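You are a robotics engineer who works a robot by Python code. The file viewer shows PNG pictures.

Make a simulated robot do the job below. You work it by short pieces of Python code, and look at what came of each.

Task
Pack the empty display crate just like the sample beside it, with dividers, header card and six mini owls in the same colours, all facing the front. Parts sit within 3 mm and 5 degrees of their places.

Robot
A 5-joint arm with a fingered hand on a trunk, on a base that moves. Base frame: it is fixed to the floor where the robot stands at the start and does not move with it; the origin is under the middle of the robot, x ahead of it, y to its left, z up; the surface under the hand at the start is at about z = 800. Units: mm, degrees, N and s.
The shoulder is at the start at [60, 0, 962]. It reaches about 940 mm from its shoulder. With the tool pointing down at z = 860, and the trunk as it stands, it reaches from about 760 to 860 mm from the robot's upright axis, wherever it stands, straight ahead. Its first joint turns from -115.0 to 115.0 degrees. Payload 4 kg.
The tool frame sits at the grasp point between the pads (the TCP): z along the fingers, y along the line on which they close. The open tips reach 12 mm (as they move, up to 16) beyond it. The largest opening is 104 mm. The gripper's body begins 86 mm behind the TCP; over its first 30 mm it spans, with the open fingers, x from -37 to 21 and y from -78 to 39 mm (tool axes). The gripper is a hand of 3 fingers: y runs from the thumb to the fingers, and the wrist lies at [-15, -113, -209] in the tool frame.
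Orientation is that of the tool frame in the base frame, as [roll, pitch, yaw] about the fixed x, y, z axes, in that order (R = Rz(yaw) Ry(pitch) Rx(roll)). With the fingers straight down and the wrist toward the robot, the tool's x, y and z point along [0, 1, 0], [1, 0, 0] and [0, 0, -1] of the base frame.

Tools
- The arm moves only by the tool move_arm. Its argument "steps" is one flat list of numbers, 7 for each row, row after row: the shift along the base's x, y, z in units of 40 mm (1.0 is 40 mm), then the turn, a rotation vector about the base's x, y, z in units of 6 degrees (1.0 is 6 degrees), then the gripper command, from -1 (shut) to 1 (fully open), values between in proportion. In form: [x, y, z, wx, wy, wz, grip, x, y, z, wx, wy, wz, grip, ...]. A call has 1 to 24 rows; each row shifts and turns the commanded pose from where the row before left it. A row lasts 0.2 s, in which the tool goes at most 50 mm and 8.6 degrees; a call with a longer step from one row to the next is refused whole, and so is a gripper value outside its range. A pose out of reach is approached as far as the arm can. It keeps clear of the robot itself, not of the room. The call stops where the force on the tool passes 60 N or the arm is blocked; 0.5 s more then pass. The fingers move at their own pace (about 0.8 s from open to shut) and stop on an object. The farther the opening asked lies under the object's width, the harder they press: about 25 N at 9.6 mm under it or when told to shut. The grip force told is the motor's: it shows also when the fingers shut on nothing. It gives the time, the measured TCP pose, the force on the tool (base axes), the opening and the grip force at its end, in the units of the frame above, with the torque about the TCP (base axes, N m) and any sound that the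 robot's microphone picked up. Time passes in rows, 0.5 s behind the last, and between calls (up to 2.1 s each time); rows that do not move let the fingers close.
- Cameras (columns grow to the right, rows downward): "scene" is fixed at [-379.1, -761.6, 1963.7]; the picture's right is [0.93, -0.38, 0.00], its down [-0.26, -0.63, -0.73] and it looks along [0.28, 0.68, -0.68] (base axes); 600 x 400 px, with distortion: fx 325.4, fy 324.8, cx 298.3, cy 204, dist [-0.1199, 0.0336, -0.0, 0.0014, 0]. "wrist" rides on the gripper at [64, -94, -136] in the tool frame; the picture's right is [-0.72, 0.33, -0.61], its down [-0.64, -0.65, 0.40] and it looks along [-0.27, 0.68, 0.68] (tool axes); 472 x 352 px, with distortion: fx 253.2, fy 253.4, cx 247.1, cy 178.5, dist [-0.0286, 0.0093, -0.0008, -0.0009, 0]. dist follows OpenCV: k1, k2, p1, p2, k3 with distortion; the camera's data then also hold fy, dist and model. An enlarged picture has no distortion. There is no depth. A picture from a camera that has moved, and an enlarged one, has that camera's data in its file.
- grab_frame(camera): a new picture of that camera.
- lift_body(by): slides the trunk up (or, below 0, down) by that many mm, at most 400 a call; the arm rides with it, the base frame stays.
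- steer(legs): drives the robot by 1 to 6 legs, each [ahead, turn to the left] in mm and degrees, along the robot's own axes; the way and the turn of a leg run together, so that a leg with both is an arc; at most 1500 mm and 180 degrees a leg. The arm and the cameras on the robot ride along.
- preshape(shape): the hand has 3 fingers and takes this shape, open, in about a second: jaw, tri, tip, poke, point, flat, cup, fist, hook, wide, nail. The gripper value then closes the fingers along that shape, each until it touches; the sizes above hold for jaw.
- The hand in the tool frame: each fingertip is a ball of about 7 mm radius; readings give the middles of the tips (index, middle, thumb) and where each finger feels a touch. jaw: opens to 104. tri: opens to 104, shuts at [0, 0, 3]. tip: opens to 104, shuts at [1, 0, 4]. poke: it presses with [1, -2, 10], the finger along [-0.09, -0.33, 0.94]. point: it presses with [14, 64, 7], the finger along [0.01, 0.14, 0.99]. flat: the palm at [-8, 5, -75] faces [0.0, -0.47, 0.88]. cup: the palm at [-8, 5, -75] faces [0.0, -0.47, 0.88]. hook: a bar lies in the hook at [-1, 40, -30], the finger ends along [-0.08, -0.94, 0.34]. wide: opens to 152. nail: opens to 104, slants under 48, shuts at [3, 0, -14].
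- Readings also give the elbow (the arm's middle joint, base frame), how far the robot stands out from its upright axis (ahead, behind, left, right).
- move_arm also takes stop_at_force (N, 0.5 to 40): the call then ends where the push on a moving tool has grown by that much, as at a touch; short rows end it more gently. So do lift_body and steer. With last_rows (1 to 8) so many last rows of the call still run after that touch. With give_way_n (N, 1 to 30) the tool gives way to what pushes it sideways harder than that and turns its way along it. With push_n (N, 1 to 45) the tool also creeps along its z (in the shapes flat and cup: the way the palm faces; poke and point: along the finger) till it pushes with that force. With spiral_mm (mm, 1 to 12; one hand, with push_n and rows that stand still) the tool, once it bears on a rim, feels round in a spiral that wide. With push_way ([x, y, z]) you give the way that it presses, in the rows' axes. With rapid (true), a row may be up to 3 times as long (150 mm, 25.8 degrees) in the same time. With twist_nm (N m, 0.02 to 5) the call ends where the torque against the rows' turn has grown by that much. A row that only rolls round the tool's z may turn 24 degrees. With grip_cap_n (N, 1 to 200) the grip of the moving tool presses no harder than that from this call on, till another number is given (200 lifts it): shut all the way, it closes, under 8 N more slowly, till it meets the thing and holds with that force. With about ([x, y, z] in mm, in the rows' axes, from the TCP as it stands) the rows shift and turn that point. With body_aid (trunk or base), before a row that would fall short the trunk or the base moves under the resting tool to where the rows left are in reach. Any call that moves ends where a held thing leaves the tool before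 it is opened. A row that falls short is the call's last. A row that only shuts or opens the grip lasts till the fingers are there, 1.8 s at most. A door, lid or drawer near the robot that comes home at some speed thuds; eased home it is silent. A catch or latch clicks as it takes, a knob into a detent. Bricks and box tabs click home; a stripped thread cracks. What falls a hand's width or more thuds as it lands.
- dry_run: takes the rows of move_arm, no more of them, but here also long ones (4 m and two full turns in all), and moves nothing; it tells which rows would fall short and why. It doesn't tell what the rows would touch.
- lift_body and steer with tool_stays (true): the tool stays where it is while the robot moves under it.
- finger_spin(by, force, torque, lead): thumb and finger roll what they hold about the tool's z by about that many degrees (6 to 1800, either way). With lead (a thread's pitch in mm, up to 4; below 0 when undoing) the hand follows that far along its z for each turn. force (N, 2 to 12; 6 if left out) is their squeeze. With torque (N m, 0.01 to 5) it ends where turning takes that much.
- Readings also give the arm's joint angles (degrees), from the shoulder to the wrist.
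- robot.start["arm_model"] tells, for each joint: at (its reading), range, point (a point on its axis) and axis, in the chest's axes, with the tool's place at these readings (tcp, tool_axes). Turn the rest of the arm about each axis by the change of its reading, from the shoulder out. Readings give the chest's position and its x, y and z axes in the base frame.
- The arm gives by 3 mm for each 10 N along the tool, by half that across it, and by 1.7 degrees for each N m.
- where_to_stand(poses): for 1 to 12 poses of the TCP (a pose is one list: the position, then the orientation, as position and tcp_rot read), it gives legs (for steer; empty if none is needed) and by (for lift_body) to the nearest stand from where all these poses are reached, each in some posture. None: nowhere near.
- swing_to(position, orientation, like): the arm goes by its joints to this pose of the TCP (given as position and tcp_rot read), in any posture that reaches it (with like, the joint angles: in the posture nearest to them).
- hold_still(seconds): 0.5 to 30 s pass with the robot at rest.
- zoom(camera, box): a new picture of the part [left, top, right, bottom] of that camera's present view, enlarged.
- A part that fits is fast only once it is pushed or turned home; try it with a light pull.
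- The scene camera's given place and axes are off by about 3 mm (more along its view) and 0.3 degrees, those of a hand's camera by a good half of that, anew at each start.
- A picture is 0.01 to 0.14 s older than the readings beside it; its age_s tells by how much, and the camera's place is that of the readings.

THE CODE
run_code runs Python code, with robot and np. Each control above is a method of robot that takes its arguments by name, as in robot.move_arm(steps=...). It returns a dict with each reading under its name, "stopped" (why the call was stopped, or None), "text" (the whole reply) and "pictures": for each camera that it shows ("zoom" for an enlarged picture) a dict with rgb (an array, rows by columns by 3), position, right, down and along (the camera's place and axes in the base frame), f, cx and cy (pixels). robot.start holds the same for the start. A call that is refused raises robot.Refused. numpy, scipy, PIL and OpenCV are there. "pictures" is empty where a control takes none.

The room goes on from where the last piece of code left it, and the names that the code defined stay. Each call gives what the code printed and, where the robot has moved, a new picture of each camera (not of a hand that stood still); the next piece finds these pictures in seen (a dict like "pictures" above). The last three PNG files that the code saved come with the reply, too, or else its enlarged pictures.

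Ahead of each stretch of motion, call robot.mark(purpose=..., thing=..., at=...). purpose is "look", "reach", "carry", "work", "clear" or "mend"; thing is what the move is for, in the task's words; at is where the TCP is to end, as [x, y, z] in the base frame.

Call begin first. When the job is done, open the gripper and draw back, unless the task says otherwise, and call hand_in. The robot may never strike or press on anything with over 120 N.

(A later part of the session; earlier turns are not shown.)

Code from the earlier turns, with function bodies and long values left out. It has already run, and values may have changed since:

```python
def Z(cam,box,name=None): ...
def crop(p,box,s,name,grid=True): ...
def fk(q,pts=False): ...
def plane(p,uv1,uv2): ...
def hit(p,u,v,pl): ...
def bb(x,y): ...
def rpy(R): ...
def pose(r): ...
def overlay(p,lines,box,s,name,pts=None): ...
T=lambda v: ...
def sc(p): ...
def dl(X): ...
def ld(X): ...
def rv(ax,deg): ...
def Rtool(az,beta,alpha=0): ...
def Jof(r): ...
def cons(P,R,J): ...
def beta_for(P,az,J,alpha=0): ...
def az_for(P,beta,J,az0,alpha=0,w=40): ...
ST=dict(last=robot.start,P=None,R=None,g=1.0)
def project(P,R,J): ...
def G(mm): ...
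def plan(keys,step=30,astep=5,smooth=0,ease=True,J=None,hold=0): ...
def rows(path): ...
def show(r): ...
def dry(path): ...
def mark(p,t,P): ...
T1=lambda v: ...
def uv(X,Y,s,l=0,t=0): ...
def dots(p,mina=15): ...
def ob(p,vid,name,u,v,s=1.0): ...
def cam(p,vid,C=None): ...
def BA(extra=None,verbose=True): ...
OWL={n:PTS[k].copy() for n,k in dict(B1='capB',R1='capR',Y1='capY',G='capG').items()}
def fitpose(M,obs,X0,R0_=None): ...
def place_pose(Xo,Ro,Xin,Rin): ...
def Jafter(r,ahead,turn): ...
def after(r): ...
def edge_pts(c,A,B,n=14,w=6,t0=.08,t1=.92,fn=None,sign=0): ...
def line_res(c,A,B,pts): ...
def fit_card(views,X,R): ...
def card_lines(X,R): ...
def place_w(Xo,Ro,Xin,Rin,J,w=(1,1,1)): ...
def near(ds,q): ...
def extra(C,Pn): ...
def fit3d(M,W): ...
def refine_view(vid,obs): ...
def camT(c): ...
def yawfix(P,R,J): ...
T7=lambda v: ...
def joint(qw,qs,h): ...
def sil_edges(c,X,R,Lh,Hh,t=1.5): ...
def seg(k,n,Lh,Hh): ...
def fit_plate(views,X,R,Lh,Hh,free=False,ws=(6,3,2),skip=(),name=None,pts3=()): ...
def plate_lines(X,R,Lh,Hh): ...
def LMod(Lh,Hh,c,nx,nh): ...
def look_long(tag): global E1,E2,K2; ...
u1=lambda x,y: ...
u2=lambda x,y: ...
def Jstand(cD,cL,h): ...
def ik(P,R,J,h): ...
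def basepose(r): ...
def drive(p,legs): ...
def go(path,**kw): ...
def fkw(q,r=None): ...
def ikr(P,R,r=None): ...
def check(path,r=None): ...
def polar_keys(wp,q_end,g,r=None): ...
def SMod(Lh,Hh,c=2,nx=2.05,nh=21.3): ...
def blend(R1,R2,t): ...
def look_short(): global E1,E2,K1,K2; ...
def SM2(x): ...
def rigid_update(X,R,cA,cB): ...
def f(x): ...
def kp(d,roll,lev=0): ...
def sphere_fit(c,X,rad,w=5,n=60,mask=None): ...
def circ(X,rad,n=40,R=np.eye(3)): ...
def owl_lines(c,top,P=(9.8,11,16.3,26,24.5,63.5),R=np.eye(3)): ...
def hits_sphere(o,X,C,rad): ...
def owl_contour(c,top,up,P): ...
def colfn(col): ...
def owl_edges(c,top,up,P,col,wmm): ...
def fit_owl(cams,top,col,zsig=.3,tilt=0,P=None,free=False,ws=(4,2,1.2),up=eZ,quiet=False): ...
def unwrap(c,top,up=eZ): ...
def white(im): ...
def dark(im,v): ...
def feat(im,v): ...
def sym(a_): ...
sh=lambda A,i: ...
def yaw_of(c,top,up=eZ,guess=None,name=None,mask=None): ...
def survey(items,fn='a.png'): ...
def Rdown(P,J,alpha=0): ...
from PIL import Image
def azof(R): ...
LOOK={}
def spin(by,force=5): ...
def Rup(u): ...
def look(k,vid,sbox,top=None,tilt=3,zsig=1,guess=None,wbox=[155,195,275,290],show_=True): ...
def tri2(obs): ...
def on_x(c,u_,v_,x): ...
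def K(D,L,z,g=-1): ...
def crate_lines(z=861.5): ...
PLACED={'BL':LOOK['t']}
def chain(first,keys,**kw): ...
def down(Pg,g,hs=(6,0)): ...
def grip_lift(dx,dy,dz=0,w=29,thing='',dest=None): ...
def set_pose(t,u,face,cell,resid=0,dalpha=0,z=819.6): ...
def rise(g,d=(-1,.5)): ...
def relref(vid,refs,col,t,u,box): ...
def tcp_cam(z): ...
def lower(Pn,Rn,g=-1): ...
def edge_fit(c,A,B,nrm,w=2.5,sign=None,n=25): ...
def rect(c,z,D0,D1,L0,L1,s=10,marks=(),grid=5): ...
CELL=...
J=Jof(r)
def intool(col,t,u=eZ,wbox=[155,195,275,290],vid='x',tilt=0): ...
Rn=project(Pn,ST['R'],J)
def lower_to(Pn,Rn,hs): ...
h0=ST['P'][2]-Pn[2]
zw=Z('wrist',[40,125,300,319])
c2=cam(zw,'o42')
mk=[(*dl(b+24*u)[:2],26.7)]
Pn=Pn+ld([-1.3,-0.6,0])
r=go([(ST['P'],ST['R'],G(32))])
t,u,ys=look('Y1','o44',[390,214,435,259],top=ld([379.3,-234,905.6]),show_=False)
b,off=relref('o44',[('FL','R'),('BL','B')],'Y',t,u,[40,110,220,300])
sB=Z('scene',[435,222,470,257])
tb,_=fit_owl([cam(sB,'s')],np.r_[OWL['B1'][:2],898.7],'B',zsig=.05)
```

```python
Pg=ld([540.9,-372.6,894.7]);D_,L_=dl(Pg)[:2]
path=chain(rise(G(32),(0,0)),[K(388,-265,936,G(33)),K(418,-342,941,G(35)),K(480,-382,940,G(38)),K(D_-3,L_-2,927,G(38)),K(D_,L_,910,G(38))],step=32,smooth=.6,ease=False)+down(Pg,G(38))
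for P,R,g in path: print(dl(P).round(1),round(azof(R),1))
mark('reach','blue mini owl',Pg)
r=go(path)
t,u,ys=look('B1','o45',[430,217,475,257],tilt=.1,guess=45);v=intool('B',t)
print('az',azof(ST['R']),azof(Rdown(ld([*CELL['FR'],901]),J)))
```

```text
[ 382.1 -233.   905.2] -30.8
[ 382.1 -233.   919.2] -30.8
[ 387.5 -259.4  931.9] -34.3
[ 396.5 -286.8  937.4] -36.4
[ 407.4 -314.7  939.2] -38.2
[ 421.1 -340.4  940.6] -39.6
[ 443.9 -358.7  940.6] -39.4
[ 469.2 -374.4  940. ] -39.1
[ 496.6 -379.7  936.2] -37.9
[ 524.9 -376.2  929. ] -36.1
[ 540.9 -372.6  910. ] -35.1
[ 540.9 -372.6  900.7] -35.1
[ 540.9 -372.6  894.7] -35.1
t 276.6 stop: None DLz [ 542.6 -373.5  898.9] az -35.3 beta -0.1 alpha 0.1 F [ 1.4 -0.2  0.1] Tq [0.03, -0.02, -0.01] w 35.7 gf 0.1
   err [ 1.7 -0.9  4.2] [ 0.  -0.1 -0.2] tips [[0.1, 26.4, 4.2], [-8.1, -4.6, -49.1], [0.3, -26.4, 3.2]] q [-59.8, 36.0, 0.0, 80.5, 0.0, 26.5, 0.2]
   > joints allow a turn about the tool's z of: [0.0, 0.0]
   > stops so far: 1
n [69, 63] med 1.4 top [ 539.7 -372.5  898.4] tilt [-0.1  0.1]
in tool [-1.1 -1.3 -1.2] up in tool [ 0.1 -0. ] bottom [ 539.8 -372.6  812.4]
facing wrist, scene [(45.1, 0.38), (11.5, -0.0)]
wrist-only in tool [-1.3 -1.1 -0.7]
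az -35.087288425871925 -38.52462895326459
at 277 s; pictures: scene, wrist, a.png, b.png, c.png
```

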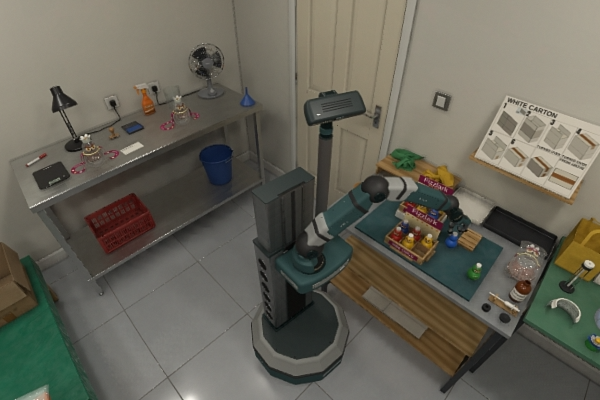

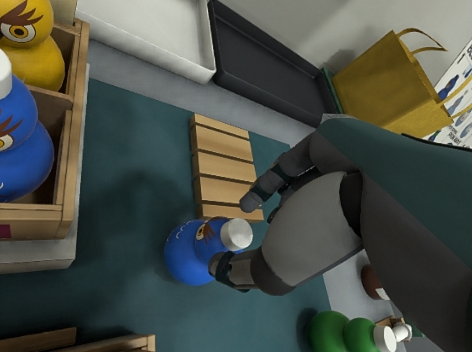

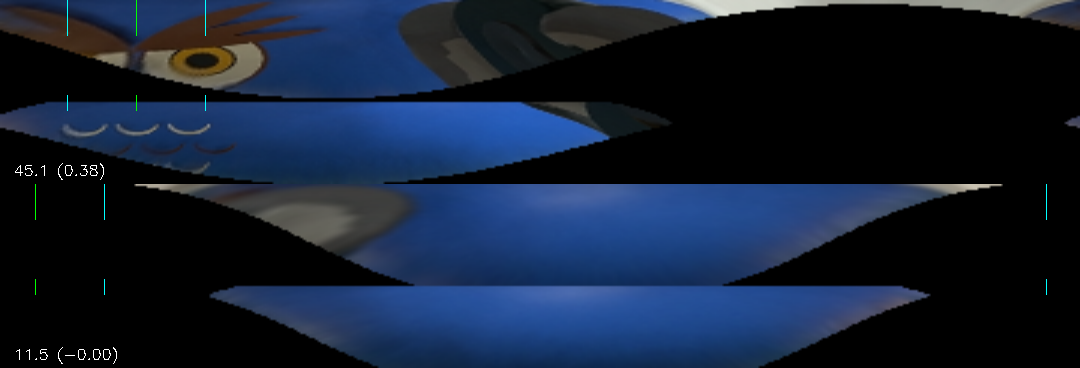

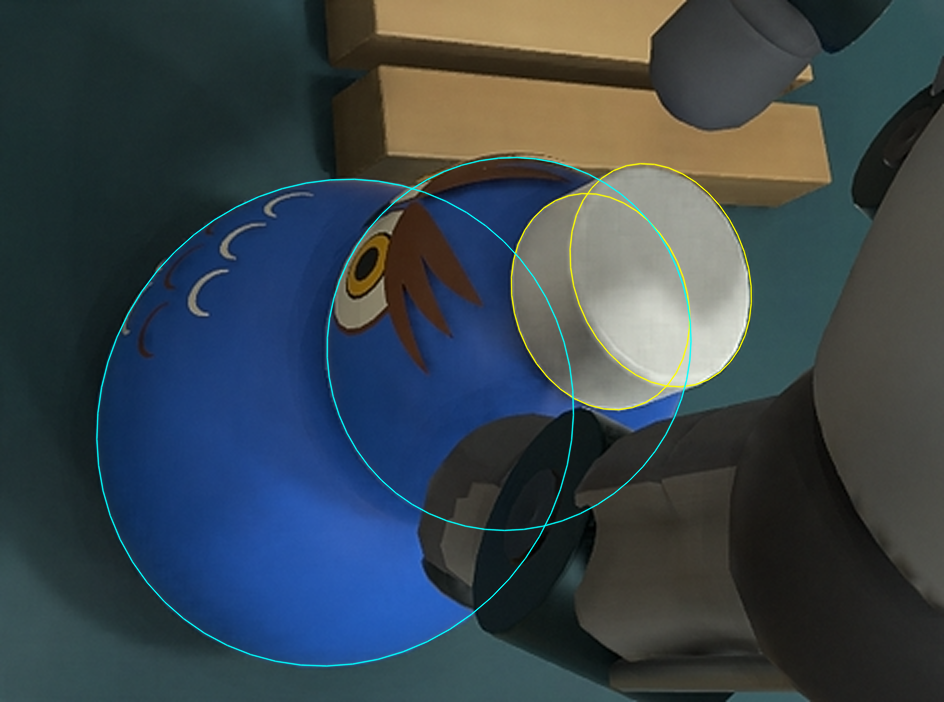

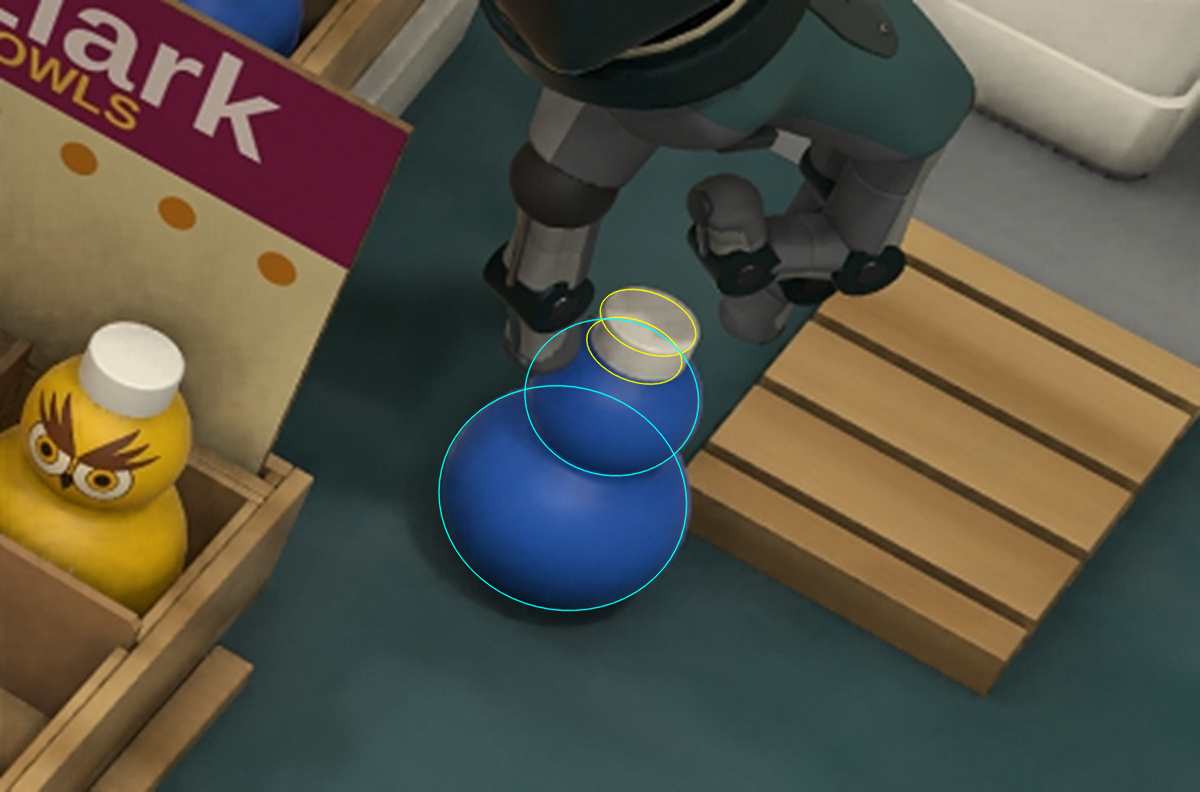

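```python
OWL['B1']=t
Pn=ST['P']+ST['R']@np.array([-1.6,-.6,1.2])
mark('work','blue mini owl',Pn)
r=go([(Pn,Rdown(Pn,J),G(30))])
t,u,ys=look('B1','o46',[430,217,475,257],tilt=.1,guess=45,show_=False);v=intool('B',t)
if abs(v[0])<2:
    r=spin(-58)
    t,u,ys=look('B1','o47',[430,217,475,257],tilt=3);v=intool('B',t)
```

```text
t 277.2 stop: None DLz [ 540.7 -374.1  897. ] az -35.2 beta 0.0 alpha 0.1 F [-0.  -0.5 -1. ] Tq [0.02, 0.01, 0.02] w 31.9 gf 0.1
   err [ 1.2 -0.6  3.5] [-0.1 -0.1 -0. ] tips [[-0.1, 21.7, 4.4], [-8.1, -4.6, -49.1], [0.1, -22.4, 2.5]] q [-59.7, 35.8, 0.0, 81.0, 0.0, 26.1, 0.1]
   > joints allow a turn about the tool's z of: [0.0, 0.0]
   > stops so far: 1
n [71, 81] med 0.88 top [ 539.7 -372.9  899.5] tilt [-0.1  0.1]
in tool [ 1.3 -0.7 -3.4] up in tool [ 0. -0.] bottom [ 539.8 -373.   813.5]
facing wrist, scene [(45.3, 0.39), (47.0, 0.07)]
wrist-only in tool [ 0.8 -0.1 -2.1]
spin -58 rolled -59.0 strokes 3 stopped None tips [[-0.3, 18.0, 4.2], [-8.0, -2.8, -50.1], [0.9, -22.0, 3.3]] w 24.8 t 286.3
n [65, 77] med 0.92 top [ 536.  -375.1  899.5] tilt [-0.1  0.2]
in tool [-2.7 -2.4 -3.5] up in tool [ 0.1 -0.1] bottom [ 536.2 -375.3  813.5]
facing wrist, scene [(135.3, 0.46), (134.6, 0.4)]
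wrist-only in tool [-3.1 -1.8 -2.1]
at 286 s; pictures: scene, wrist, a.png, b.png, c.png
```

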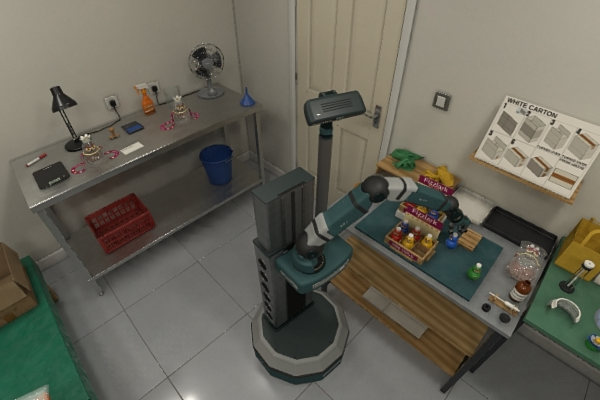

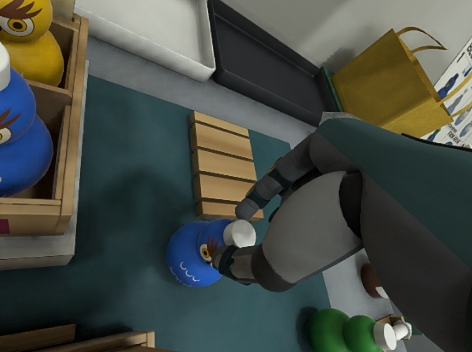

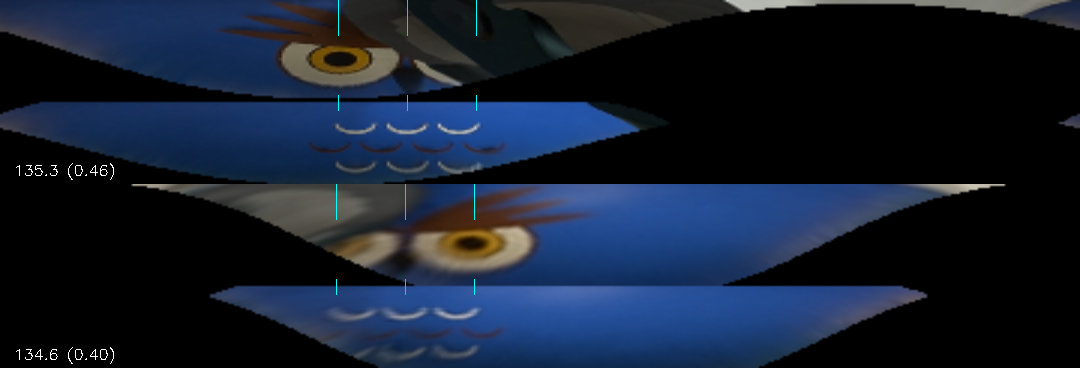

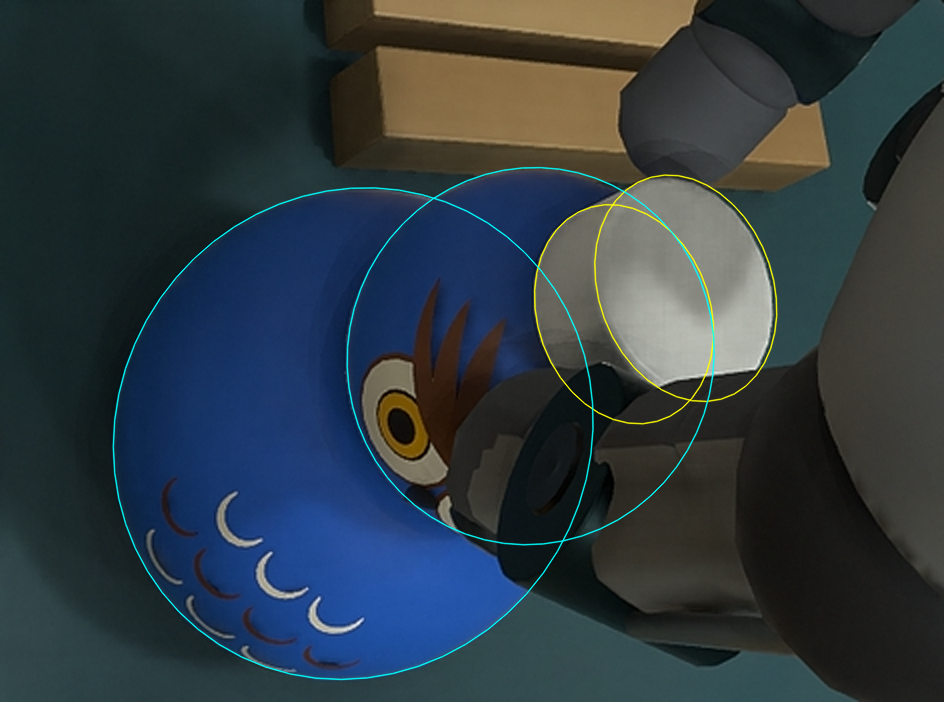

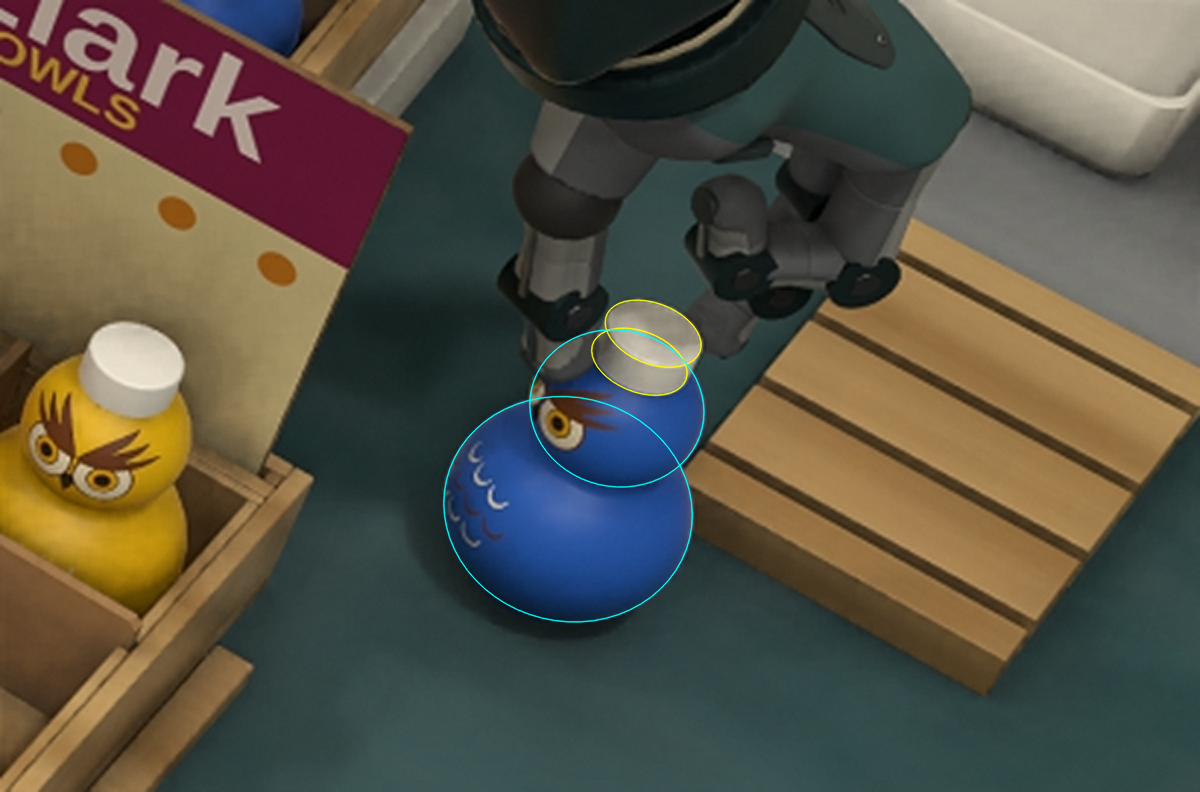

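```python
OWL['B1']=t
Pn=ST['P']+ST['R']@np.array([-3.9,-1.2,0])
r=go([(Pn,Rdown(Pn,J),G(31))])
t,u,ys=look('B1','o48',[430,217,475,257],tilt=.1,show_=False);v=intool('B',t)
if -1<v[0]<2.6:
    r=spin(-33)
    t,u,ys=look('B1','o49',[430,217,475,257],tilt=3);v=intool('B',t)
```

```text
t 286.9 stop: None DLz [ 537.5 -375.3  897.3] az -35.4 beta 0.1 alpha -0.0 F [ 0.1 -0.1  0.4] Tq [-0.01, 0.01, 0.0] w 30.3 gf 0.0
   err [1.3 0.8 3.8] [-0.1  0.1  0.2] tips [[0.5, 22.5, 3.6], [-8.7, -3.7, -47.2], [0.0, -24.5, 2.8]] q [-59.4, 35.7, 0.0, 81.3, 0.0, 26.0, -0.2]
   > joints allow a turn about the tool's z of: [0.0, 0.0]
   > stops so far: 1
n [75, 79] med 0.63 top [ 537.1 -375.1  898.9] tilt [-0.  -0.1]
in tool [-0.  -0.5 -2.5] up in tool [-0.2  0. ] bottom [ 537.2 -375.   812.9]
facing wrist, scene [(135.4, 0.44), (134.2, 0.31)]
wrist-only in tool [ 0.1 -0.6 -2.7]
spin -33 rolled -31.0 strokes 2 stopped None tips [[0.6, 17.9, 3.2], [-9.1, -2.1, -48.8], [-0.9, -20.1, 3.2]] w 23.1 t 294.2
n [65, 82] med 0.5 top [ 533.8 -378.5  899. ] tilt [-0.1 -0.1]
in tool [-4.7 -1.3 -2.7] up in tool [-0.2 -0. ] bottom [ 533.9 -378.4  813. ]
facing wrist, scene [(182.7, 0.13), (182.4, 0.56)]
wrist-only in tool [-4.6 -1.4 -2.8]
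at 294 s; pictures: scene, wrist, a.png, b.png, c.png
```

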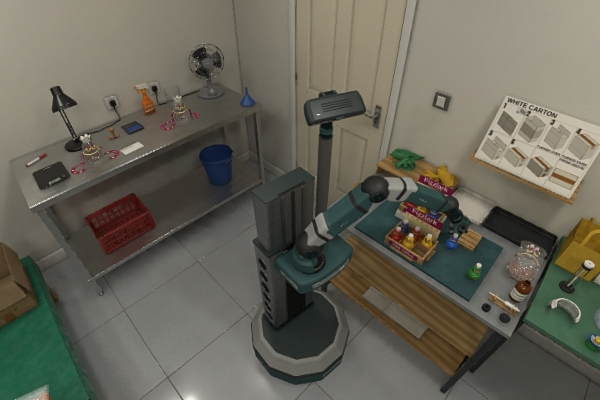

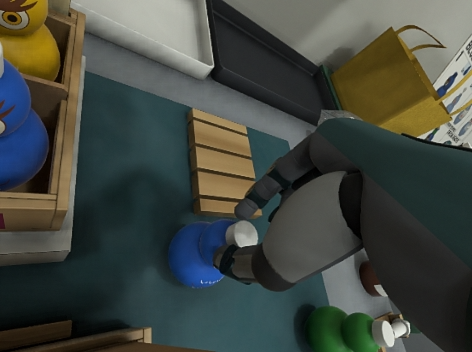

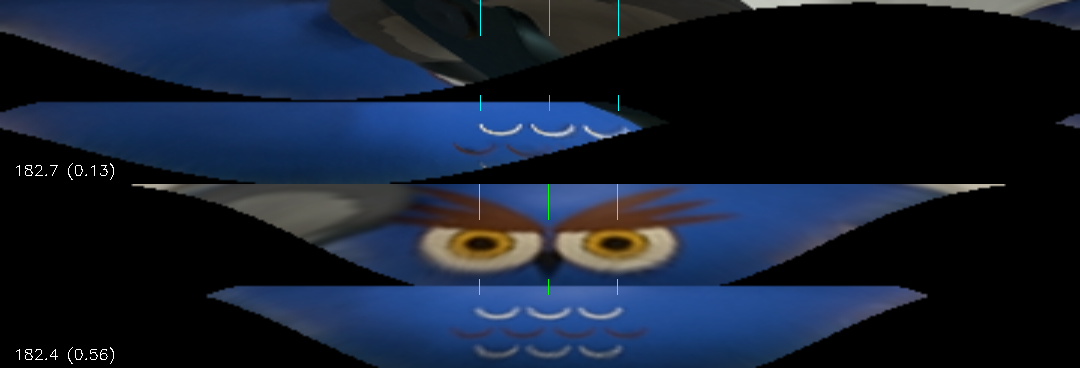

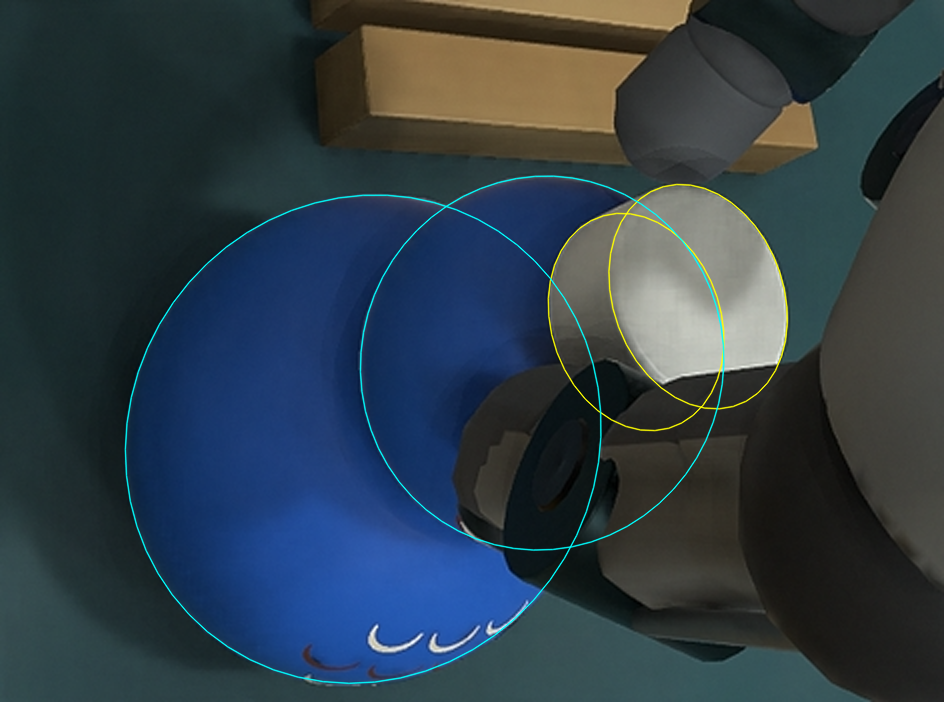

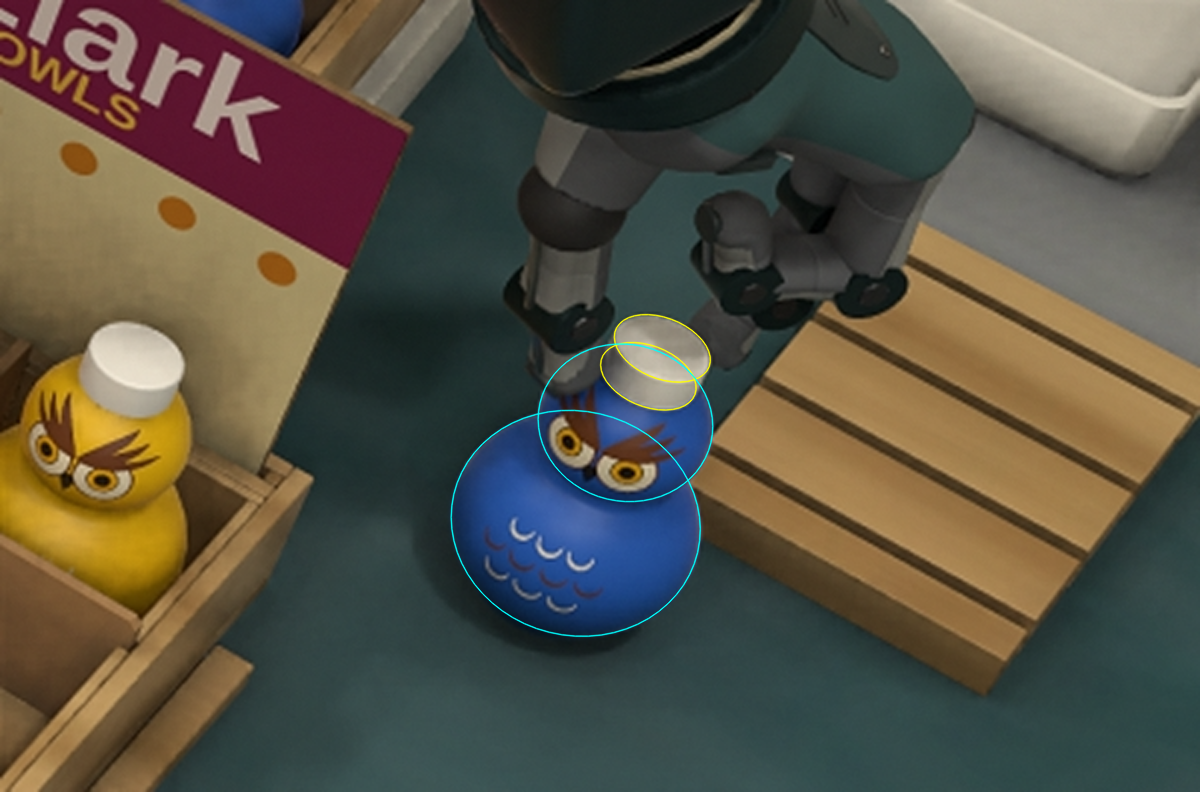

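```python
OWL['B1']=t
r=grip_lift(-4.6,-0.5,-0.3,30,'blue mini owl',ld([*CELL['FR'],901]))
P,R=pose(r)
t,u,ys=look('B1','o50',[430,214,475,254],top=P+R@np.array([0,0,-2.3]));v=intool('B',t,u,tilt=3)
```

```text
t 296.5 stop: None DLz [ 533.  -379.1  895.7] az -35.7 beta 0.1 alpha 0.0 F [-0.6  0.2  0.2] Tq [0.0, 0.05, 0.01] w 20.0 gf 6.0
   err [-0.1  0.4  1.9] [-0.1  0.1  0.3] tips [[0.6, 16.6, 3.3], [-9.1, -2.3, -54.3], [0.5, -15.2, 2.3]] q [-58.9, 35.5, 0.0, 81.8, 0.0, 25.7, -0.1]
   > mean force: [0.07, 0.08, 0.06]
   > touch: [[0.5, 12.4, 4.4], -, [0.0, -9.2, 1.7]]
   > joints allow a turn about the tool's z of: [0.0, 0.0]
   > stops so far: 1
t 297.5 stop: None DLz [ 532.7 -380.   920.5] az -35.6 beta 0.1 alpha 0.1 F [-0.1 -0.5 -0.2] Tq [-0.02, 0.02, 0.0] w 20.0 gf 5.4
   err [-0.4 -0.5  2.7] [-0.1 -0.   0.3] tips [[2.1, 16.7, 2.9], [-8.5, -1.8, -58.7], [0.5, -15.2, 2.3]] q [-58.9, 34.2, 0.0, 79.9, 0.0, 28.9, -0.1]
   > touch: [[1.0, 11.9, 4.0], -, [-0.9, -8.5, 2.9]]
   > joints allow a turn about the tool's z of: [0.0, 0.0]
   > stops so far: 1
n [66, 72] med 0.81 top [ 535.7 -380.2  923.5] tilt [ 0.9 -0.5]
in tool [ 0.5  1.5 -2.5] up in tool [0.  1.1] bottom [ 534.4 -379.4  837.5]
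facing wrist, scene [(186.6, 0.31), (185.2, 0.56)]
wrist-only in tool [ 0.8  1.1 -3.2]
at 297 s; pictures: scene, wrist, a.png, b.png, c.png
```

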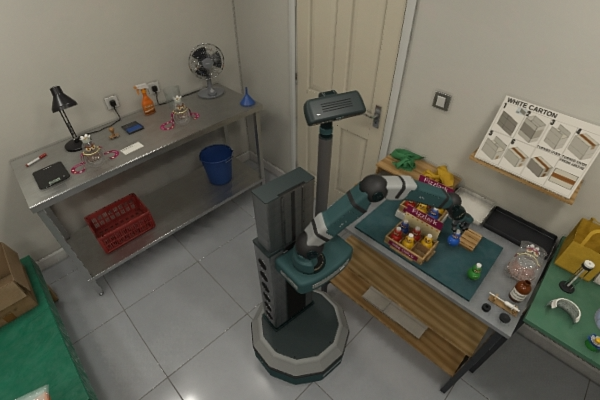

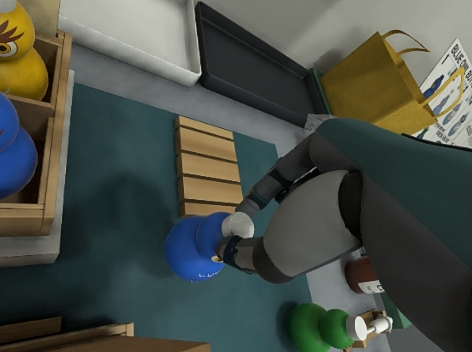

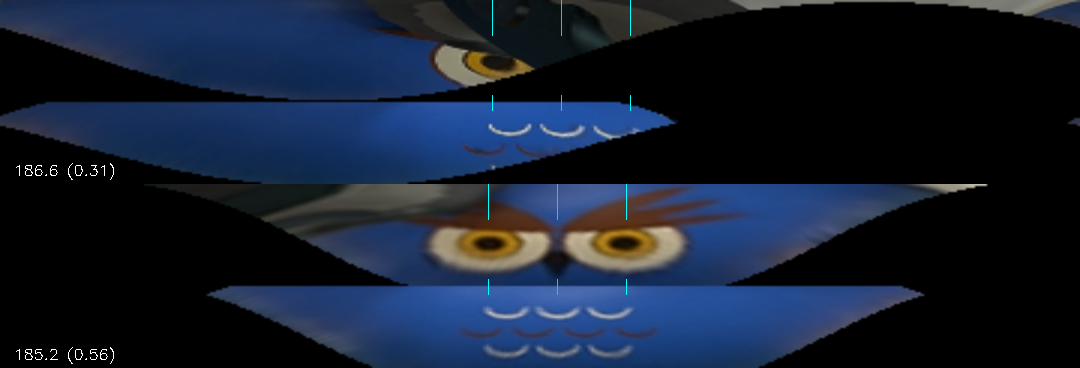

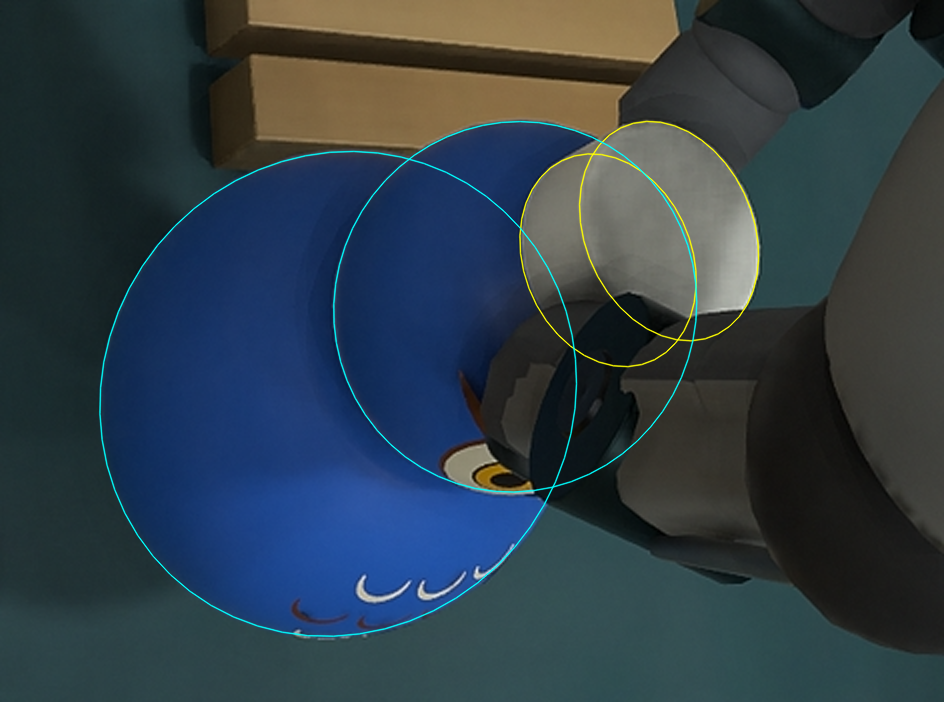

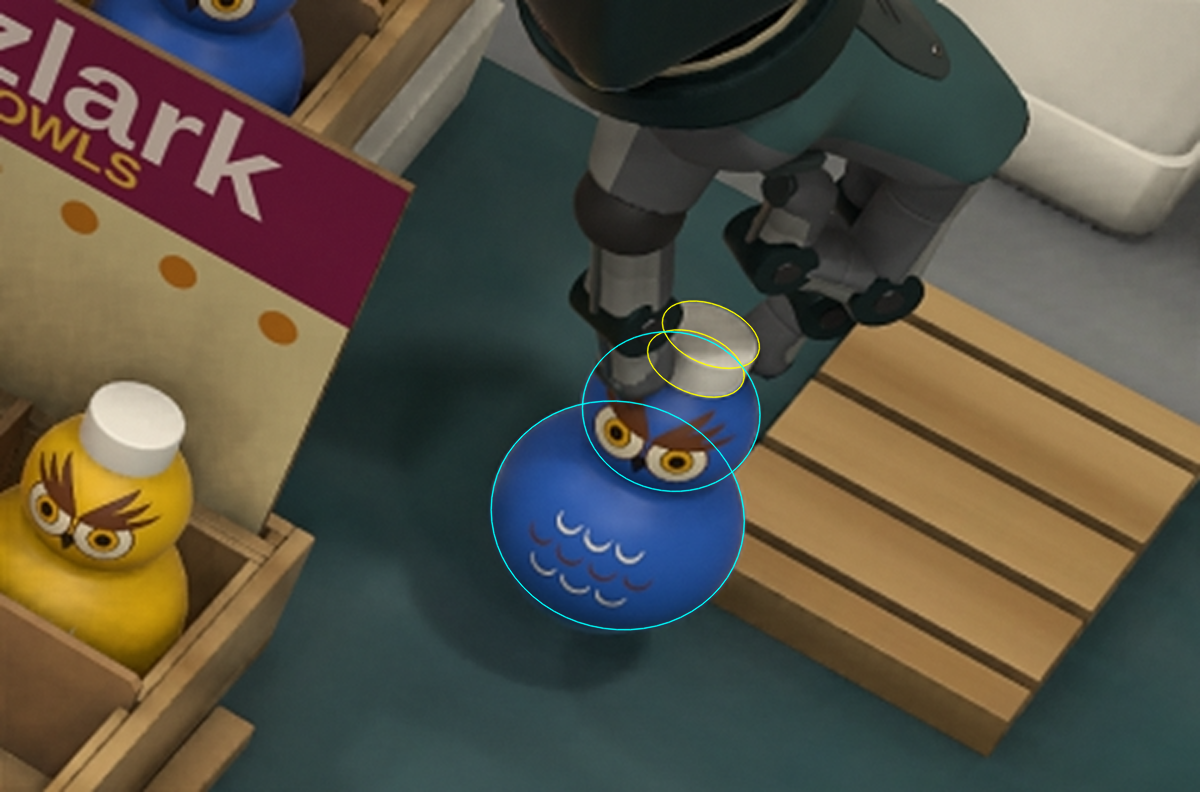

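```python
CELL['FR']=(378.6,-295.0)
Pn,Rn=set_pose(t,u,185.8,CELL['FR'],1.0,-.8)
path=plan([K(502,-388,948),K(440,-380,957),K(390,-338,957),(Pn+ld([0,-6,54]),Rn,-1),(Pn+[0,0,35],Rn,-1)],step=30,smooth=.5)
for P,R,g in path: print(dl(P).round(1),round(azof(R),1))
r=go(path)
P,R=pose(r)
t,u,ys=look('B1','o51',[398,214,443,259],top=P+R@np.array([0,0,-2]),show_=False)
v=intool('B',t,u,tilt=3)
PLACED['FM']=ld([380.1,-233.5,905.6]);PLACED['BR']=ld([439.4,-295.6,905.6])
b,off=relref('o51',[('FM','Y'),('BM','R')],'B',t,u,[40,135,220,310])
```

```text
yaw -4.8 lean about y 1.38 owl tilt after [-0.7 -1.1] TCP [ 375.3 -295.7  899.8] knuckle D 411.8 411.2
[ 523.  -382.3  927.7] -36.7
[ 501.4 -386.6  945.3] -38.1
[ 474.3 -384.4  952. ] -39.5
[ 446.2 -379.8  955.9] -40.9
[ 422.3 -365.2  957. ] -41.3
[ 400.2 -346.5  957. ] -41.3
[ 384.1 -323.5  955.7] -41.2
[ 376.  -301.2  947. ] -40.9
[ 375.3 -295.7  934.8] -40.8
t 299.8 stop: None DLz [ 374.9 -295.8  937.1] az -40.9 beta -1.3 alpha 0.9 F [-0.2  0.1 -0.4] Tq [0.02, 0.01, -0.01] w 20.0 gf 6.3
   err [-0.4 -0.1  2.3] [-0.1 -0.  -0.1] tips [[2.1, 16.7, 2.9], [-8.5, -1.8, -58.7], [1.1, -15.4, 2.6]] q [-55.8, 4.8, 0.0, 119.8, 0.0, 17.5, 2.1]
   > touch: [[0.9, 11.8, 4.3], -, [-0.3, -9.0, 3.2]]
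   > joints allow a turn about the tool's z of: [0.0, 0.0]
   > stops so far: 1
n [66, 77] med 0.77 top [ 376.  -296.6  941.3] tilt [-0.9 -1. ]
in tool [ 1.8  1.5 -4.2] up in tool [-0.1  0.9] bottom [ 377.4 -295.   855.4]
facing wrist, scene [(179.2, 0.28), (178.5, 0.53)]
wrist-only in tool [ 1.5  2.  -3.6]
offset FM [ 0.7 -0.4 -0.7]
offset BM [ 0.9 -0.7 -1.3]
wrist only [ 377.5 -295.5  854.8] corrected [ 376.7 -295.   855.7]
scene only [ 376.8 -294.9  855.8]
at 300 s; pictures: scene, wrist, a.png
```

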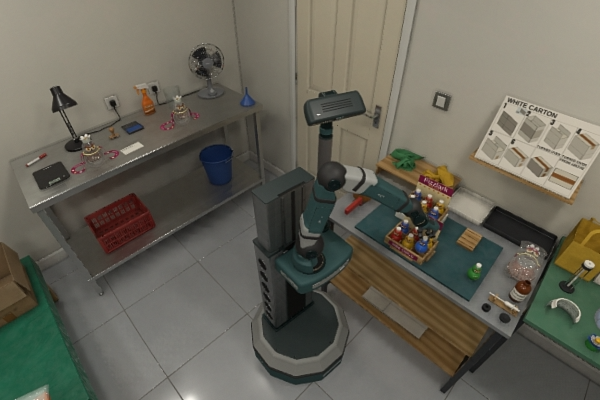

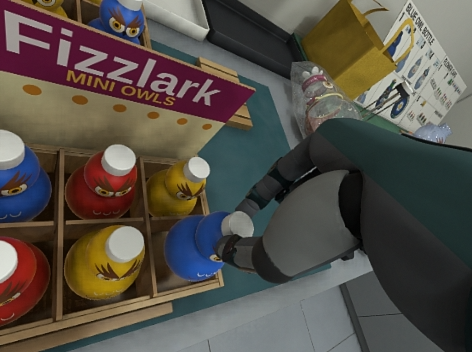

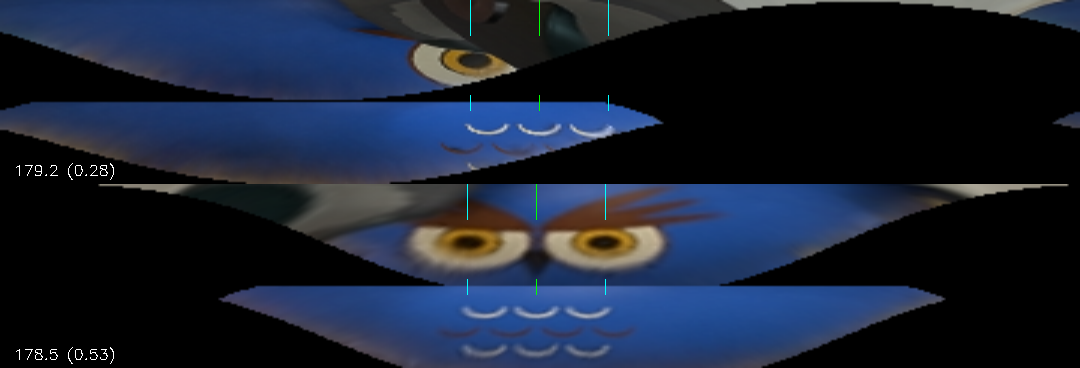

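```python
Pn,Rn=set_pose(b+86*u,u,178.9,(377.3,-295.9),0,0,z=819.5)
h0=ST['P'][2]-Pn[2]
r=lower_to(Pn,Rn,[h0-4,h0-10,h0-16,h0-22,h0-28,4])
t,u,ys=look('B1','o52',[398,218,443,263],top=ld([378,-296,909.6]),show_=False)
b,off=relref('o52',[('FM','Y'),('BM','R')],'B',t,u,[40,115,220,310])
zw=Z('wrist',[30,125,290,319]);c2=cam(zw,'o52');c2['position']=np.array(c2['position'])-off
mk=[(*dl(b+24*u)[:2],26.7)]
Image.fromarray(rect(c2,852.9,338,485,-190,-340,s=7,marks=mk)).save('b.png')
Image.fromarray(rect(c2,861.5,338,485,-190,-340,s=7,marks=mk)).save('c.png')
```

```text
yaw 1.1 lean about y -0.73 owl tilt after [-0.5 -0.5] TCP [ 376.5 -295.9  898.6] knuckle D 413.8 412.9
t 301.7 stop: None DLz [ 377.  -296.6  905.5] az -39.9 beta -0.8 alpha 0.9 F [-0.2  0.6  0.4] Tq [0.0, 0.01, 0.01] w 20.8 gf 6.1
   err [ 0.5 -0.6  2.9] [ 0.1 -0.2 -0.2] tips [[2.1, 16.7, 2.9], [-8.5, -1.8, -58.7], [-0.6, -15.2, 2.3]] q [-56.0, 8.0, 0.0, 121.6, 0.0, 12.5, 1.3]
   > touch: [[1.1, 12.8, 2.8], -, [-0.6, -8.5, 3.3]]
   > joints allow a turn about the tool's z of: [0.0, 0.0]
   > stops so far: 1
n [55, 57] med 0.57 top [ 378.9 -296.3  909.7] tilt [ 0.1 -0.9]
in tool [ 1.4  1.6 -3.2] up in tool [0.2 1.5] bottom [ 378.9 -295.   823.7]
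facing wrist, scene [(181.5, 0.24), (180.3, 0.52)]
offset FM [0.7 0.5 0.2]
offset BM [ 1.2  0.  -0.7]
wrist only [ 378.8 -294.9  823.6] corrected [ 377.9 -295.2  823.9]
scene only [ 378.6 -295.2  823.9]
at 302 s; pictures: scene, wrist, a.png, b.png, c.png
```

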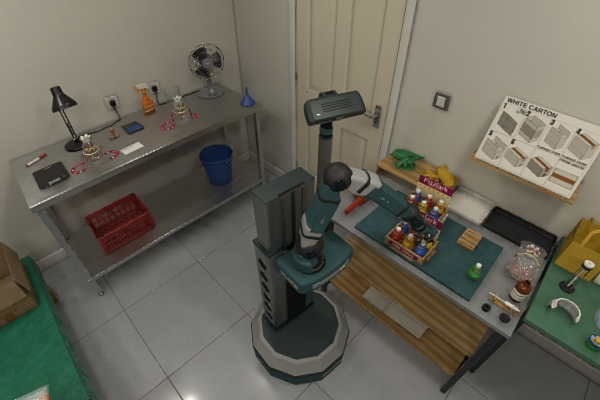

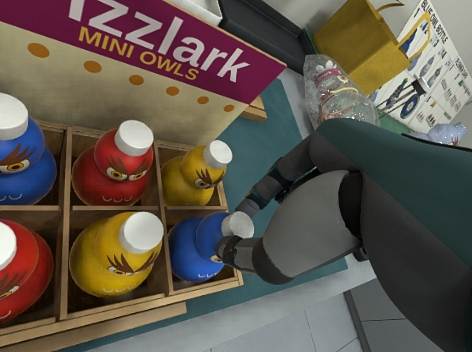

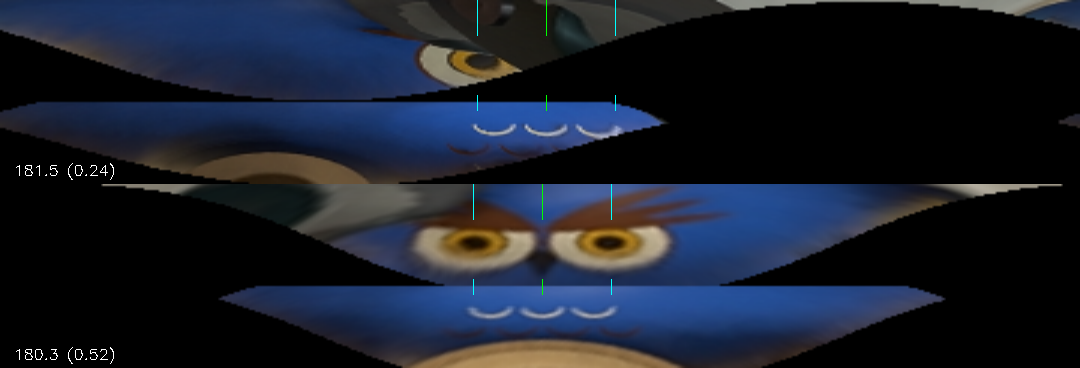

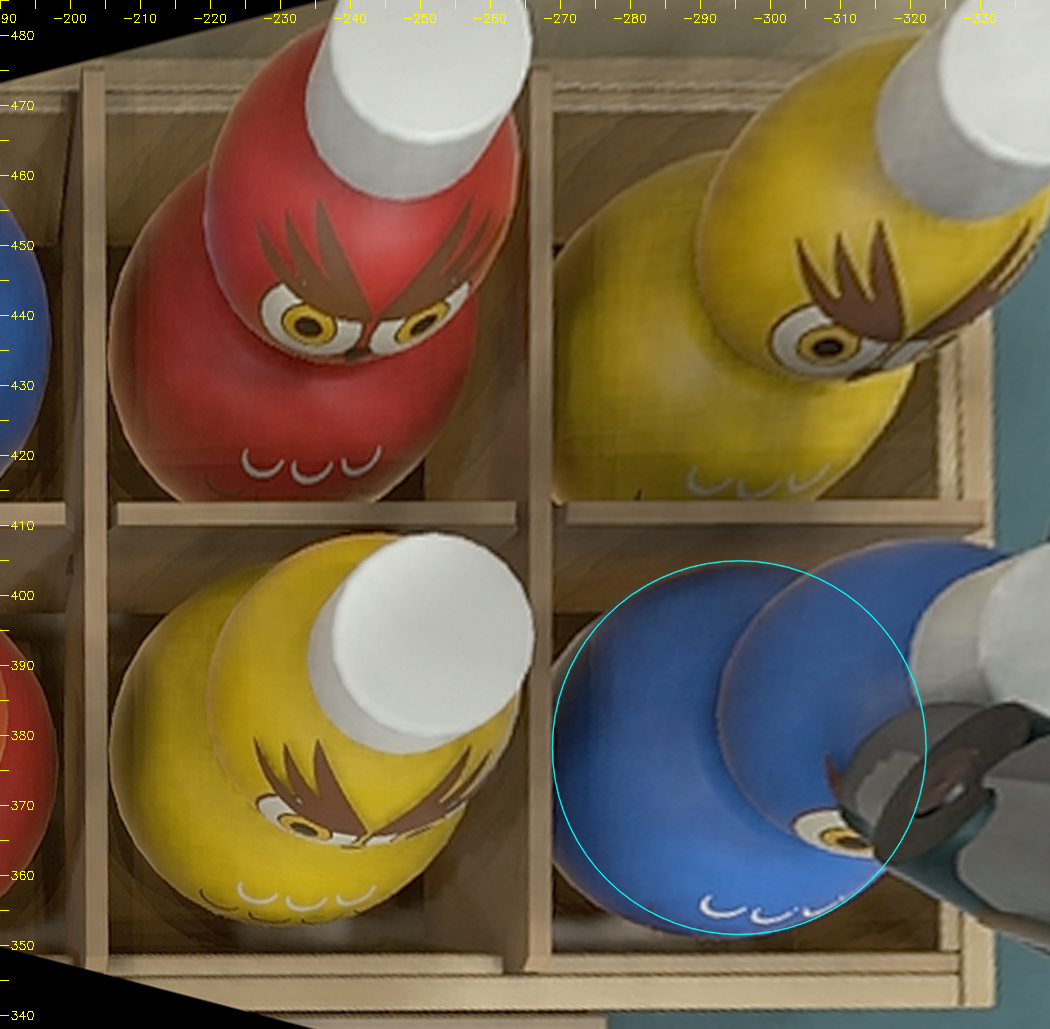

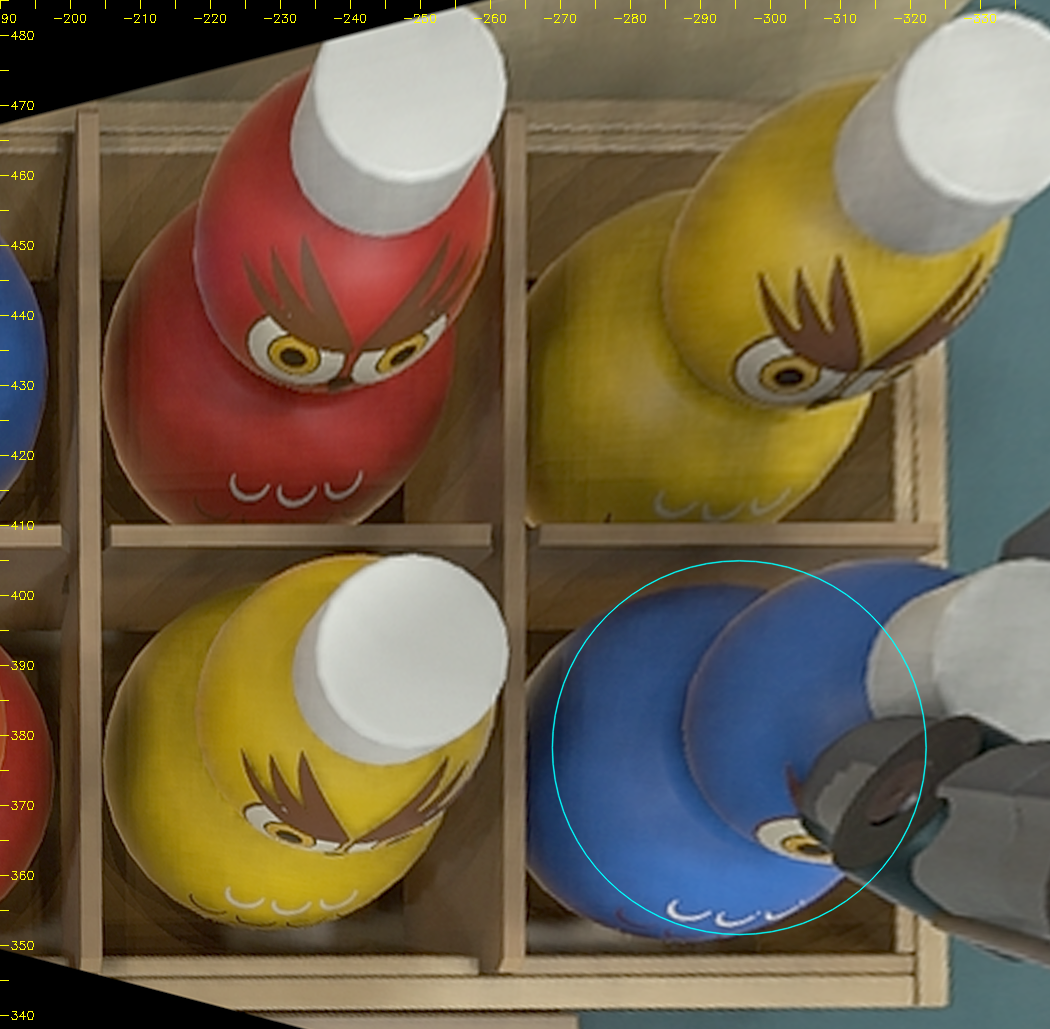

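```python
r=lower_to(Pn,Rn,[2,0.5,-1])
if r.get('short'): ST['P']=Pn+[0,0,-.2];ST['R']=project(ST['P'],Rn,J)
t,u,ys=look('B1','o53',[398,218,443,263],top=ld([378.5,-296,905.6]),show_=False)
b,off=relref('o53',[('FM','Y'),('BM','R')],'B',t,u,[40,115,220,310])
if np.linalg.norm(dl(b)[:2]-[378.2,-294.8])<1.8 and b[2]<821:
    mark('clear','blue mini owl',ld([370,-310,960]))
    r=go([(ST['P'],ST['R'],G(34))])
    t,u,ys=look('B1','o54',[398,218,443,263],top=ld([378.5,-295,905.6]))
    PLACED['FR'],_=fit_owl([LOOK['cs']],np.r_[t[:2],905.6],'B',zsig=.05)
```

```text
t 302.6 stop: None DLz [ 376.  -296.   900.6] az -39.8 beta -0.7 alpha 0.8 F [-0.  -0.3  0.6] Tq [0.0, 0.01, 0.0] w 20.8 gf 6.2
   err [-0.5 -0.1  3. ] [ 0.  -0.  -0.1] tips [[0.6, 15.8, 2.8], [-8.5, -1.8, -58.7], [-0.6, -15.2, 2.3]] q [-56.0, 8.5, 0.0, 121.8, 0.0, 11.8, 1.2]
   > touch: [[0.7, 12.5, 3.1], -, [0.6, -9.2, 3.9]]
   > joints allow a turn about the tool's z of: [0.0, 0.0]
   > stops so far: 1
n [45, 52] med 1.4 top [ 378.5 -297.5  906.4] tilt [ 0.2 -1.2]
in tool [ 1.3  1.4 -4.2] up in tool [-0.1  1.7] bottom [ 378.3 -295.7  820.4]
facing wrist, scene [(181.8, 0.28), (180.4, 0.64)]
offset FM [ 1.  -0.7  0.2]
offset BM [ 0.6 -0.8  0.6]
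wrist only [ 378.6 -296.8  820. ] corrected [ 377.8 -296.1  819.6]
scene only [ 378.3 -295.8  819.6]
t 303.7 stop: None DLz [ 376.1 -295.9  900.7] az -39.8 beta -0.7 alpha 0.8 F [ 0.4  0.1 -0.5] Tq [-0.01, 0.0, 0.0] w 35.6 gf 0.0
   err [-0.4 -0.   3.1] [ 0.  -0.  -0.1] tips [[-0.4, 23.7, 3.8], [-8.4, -2.8, -49.5], [-0.5, -24.3, 2.7]] q [-56.0, 8.5, 0.0, 121.8, 0.0, 11.8, 1.2]
   > mean force: [0.13, -0.1, -0.1]
   > joints allow a turn about the tool's z of: [0.0, 0.0]
   > stops so far: 1
n [54, 55] med 1.35 top [ 378.4 -296.4  906.2] tilt [ 0.1 -0.4]
in tool [ 2.   0.7 -3.9] up in tool [0.5 1.1] bottom [ 378.3 -295.9  820.2]
facing wrist, scene [(193.2, 0.21), (180.9, 0.71)]
n [57] med 0.51 top [ 378.1 -295.9  905.6] tilt [-0.  0.]
at 304 s; pictures: scene, wrist, a.png, b.png, c.png
```

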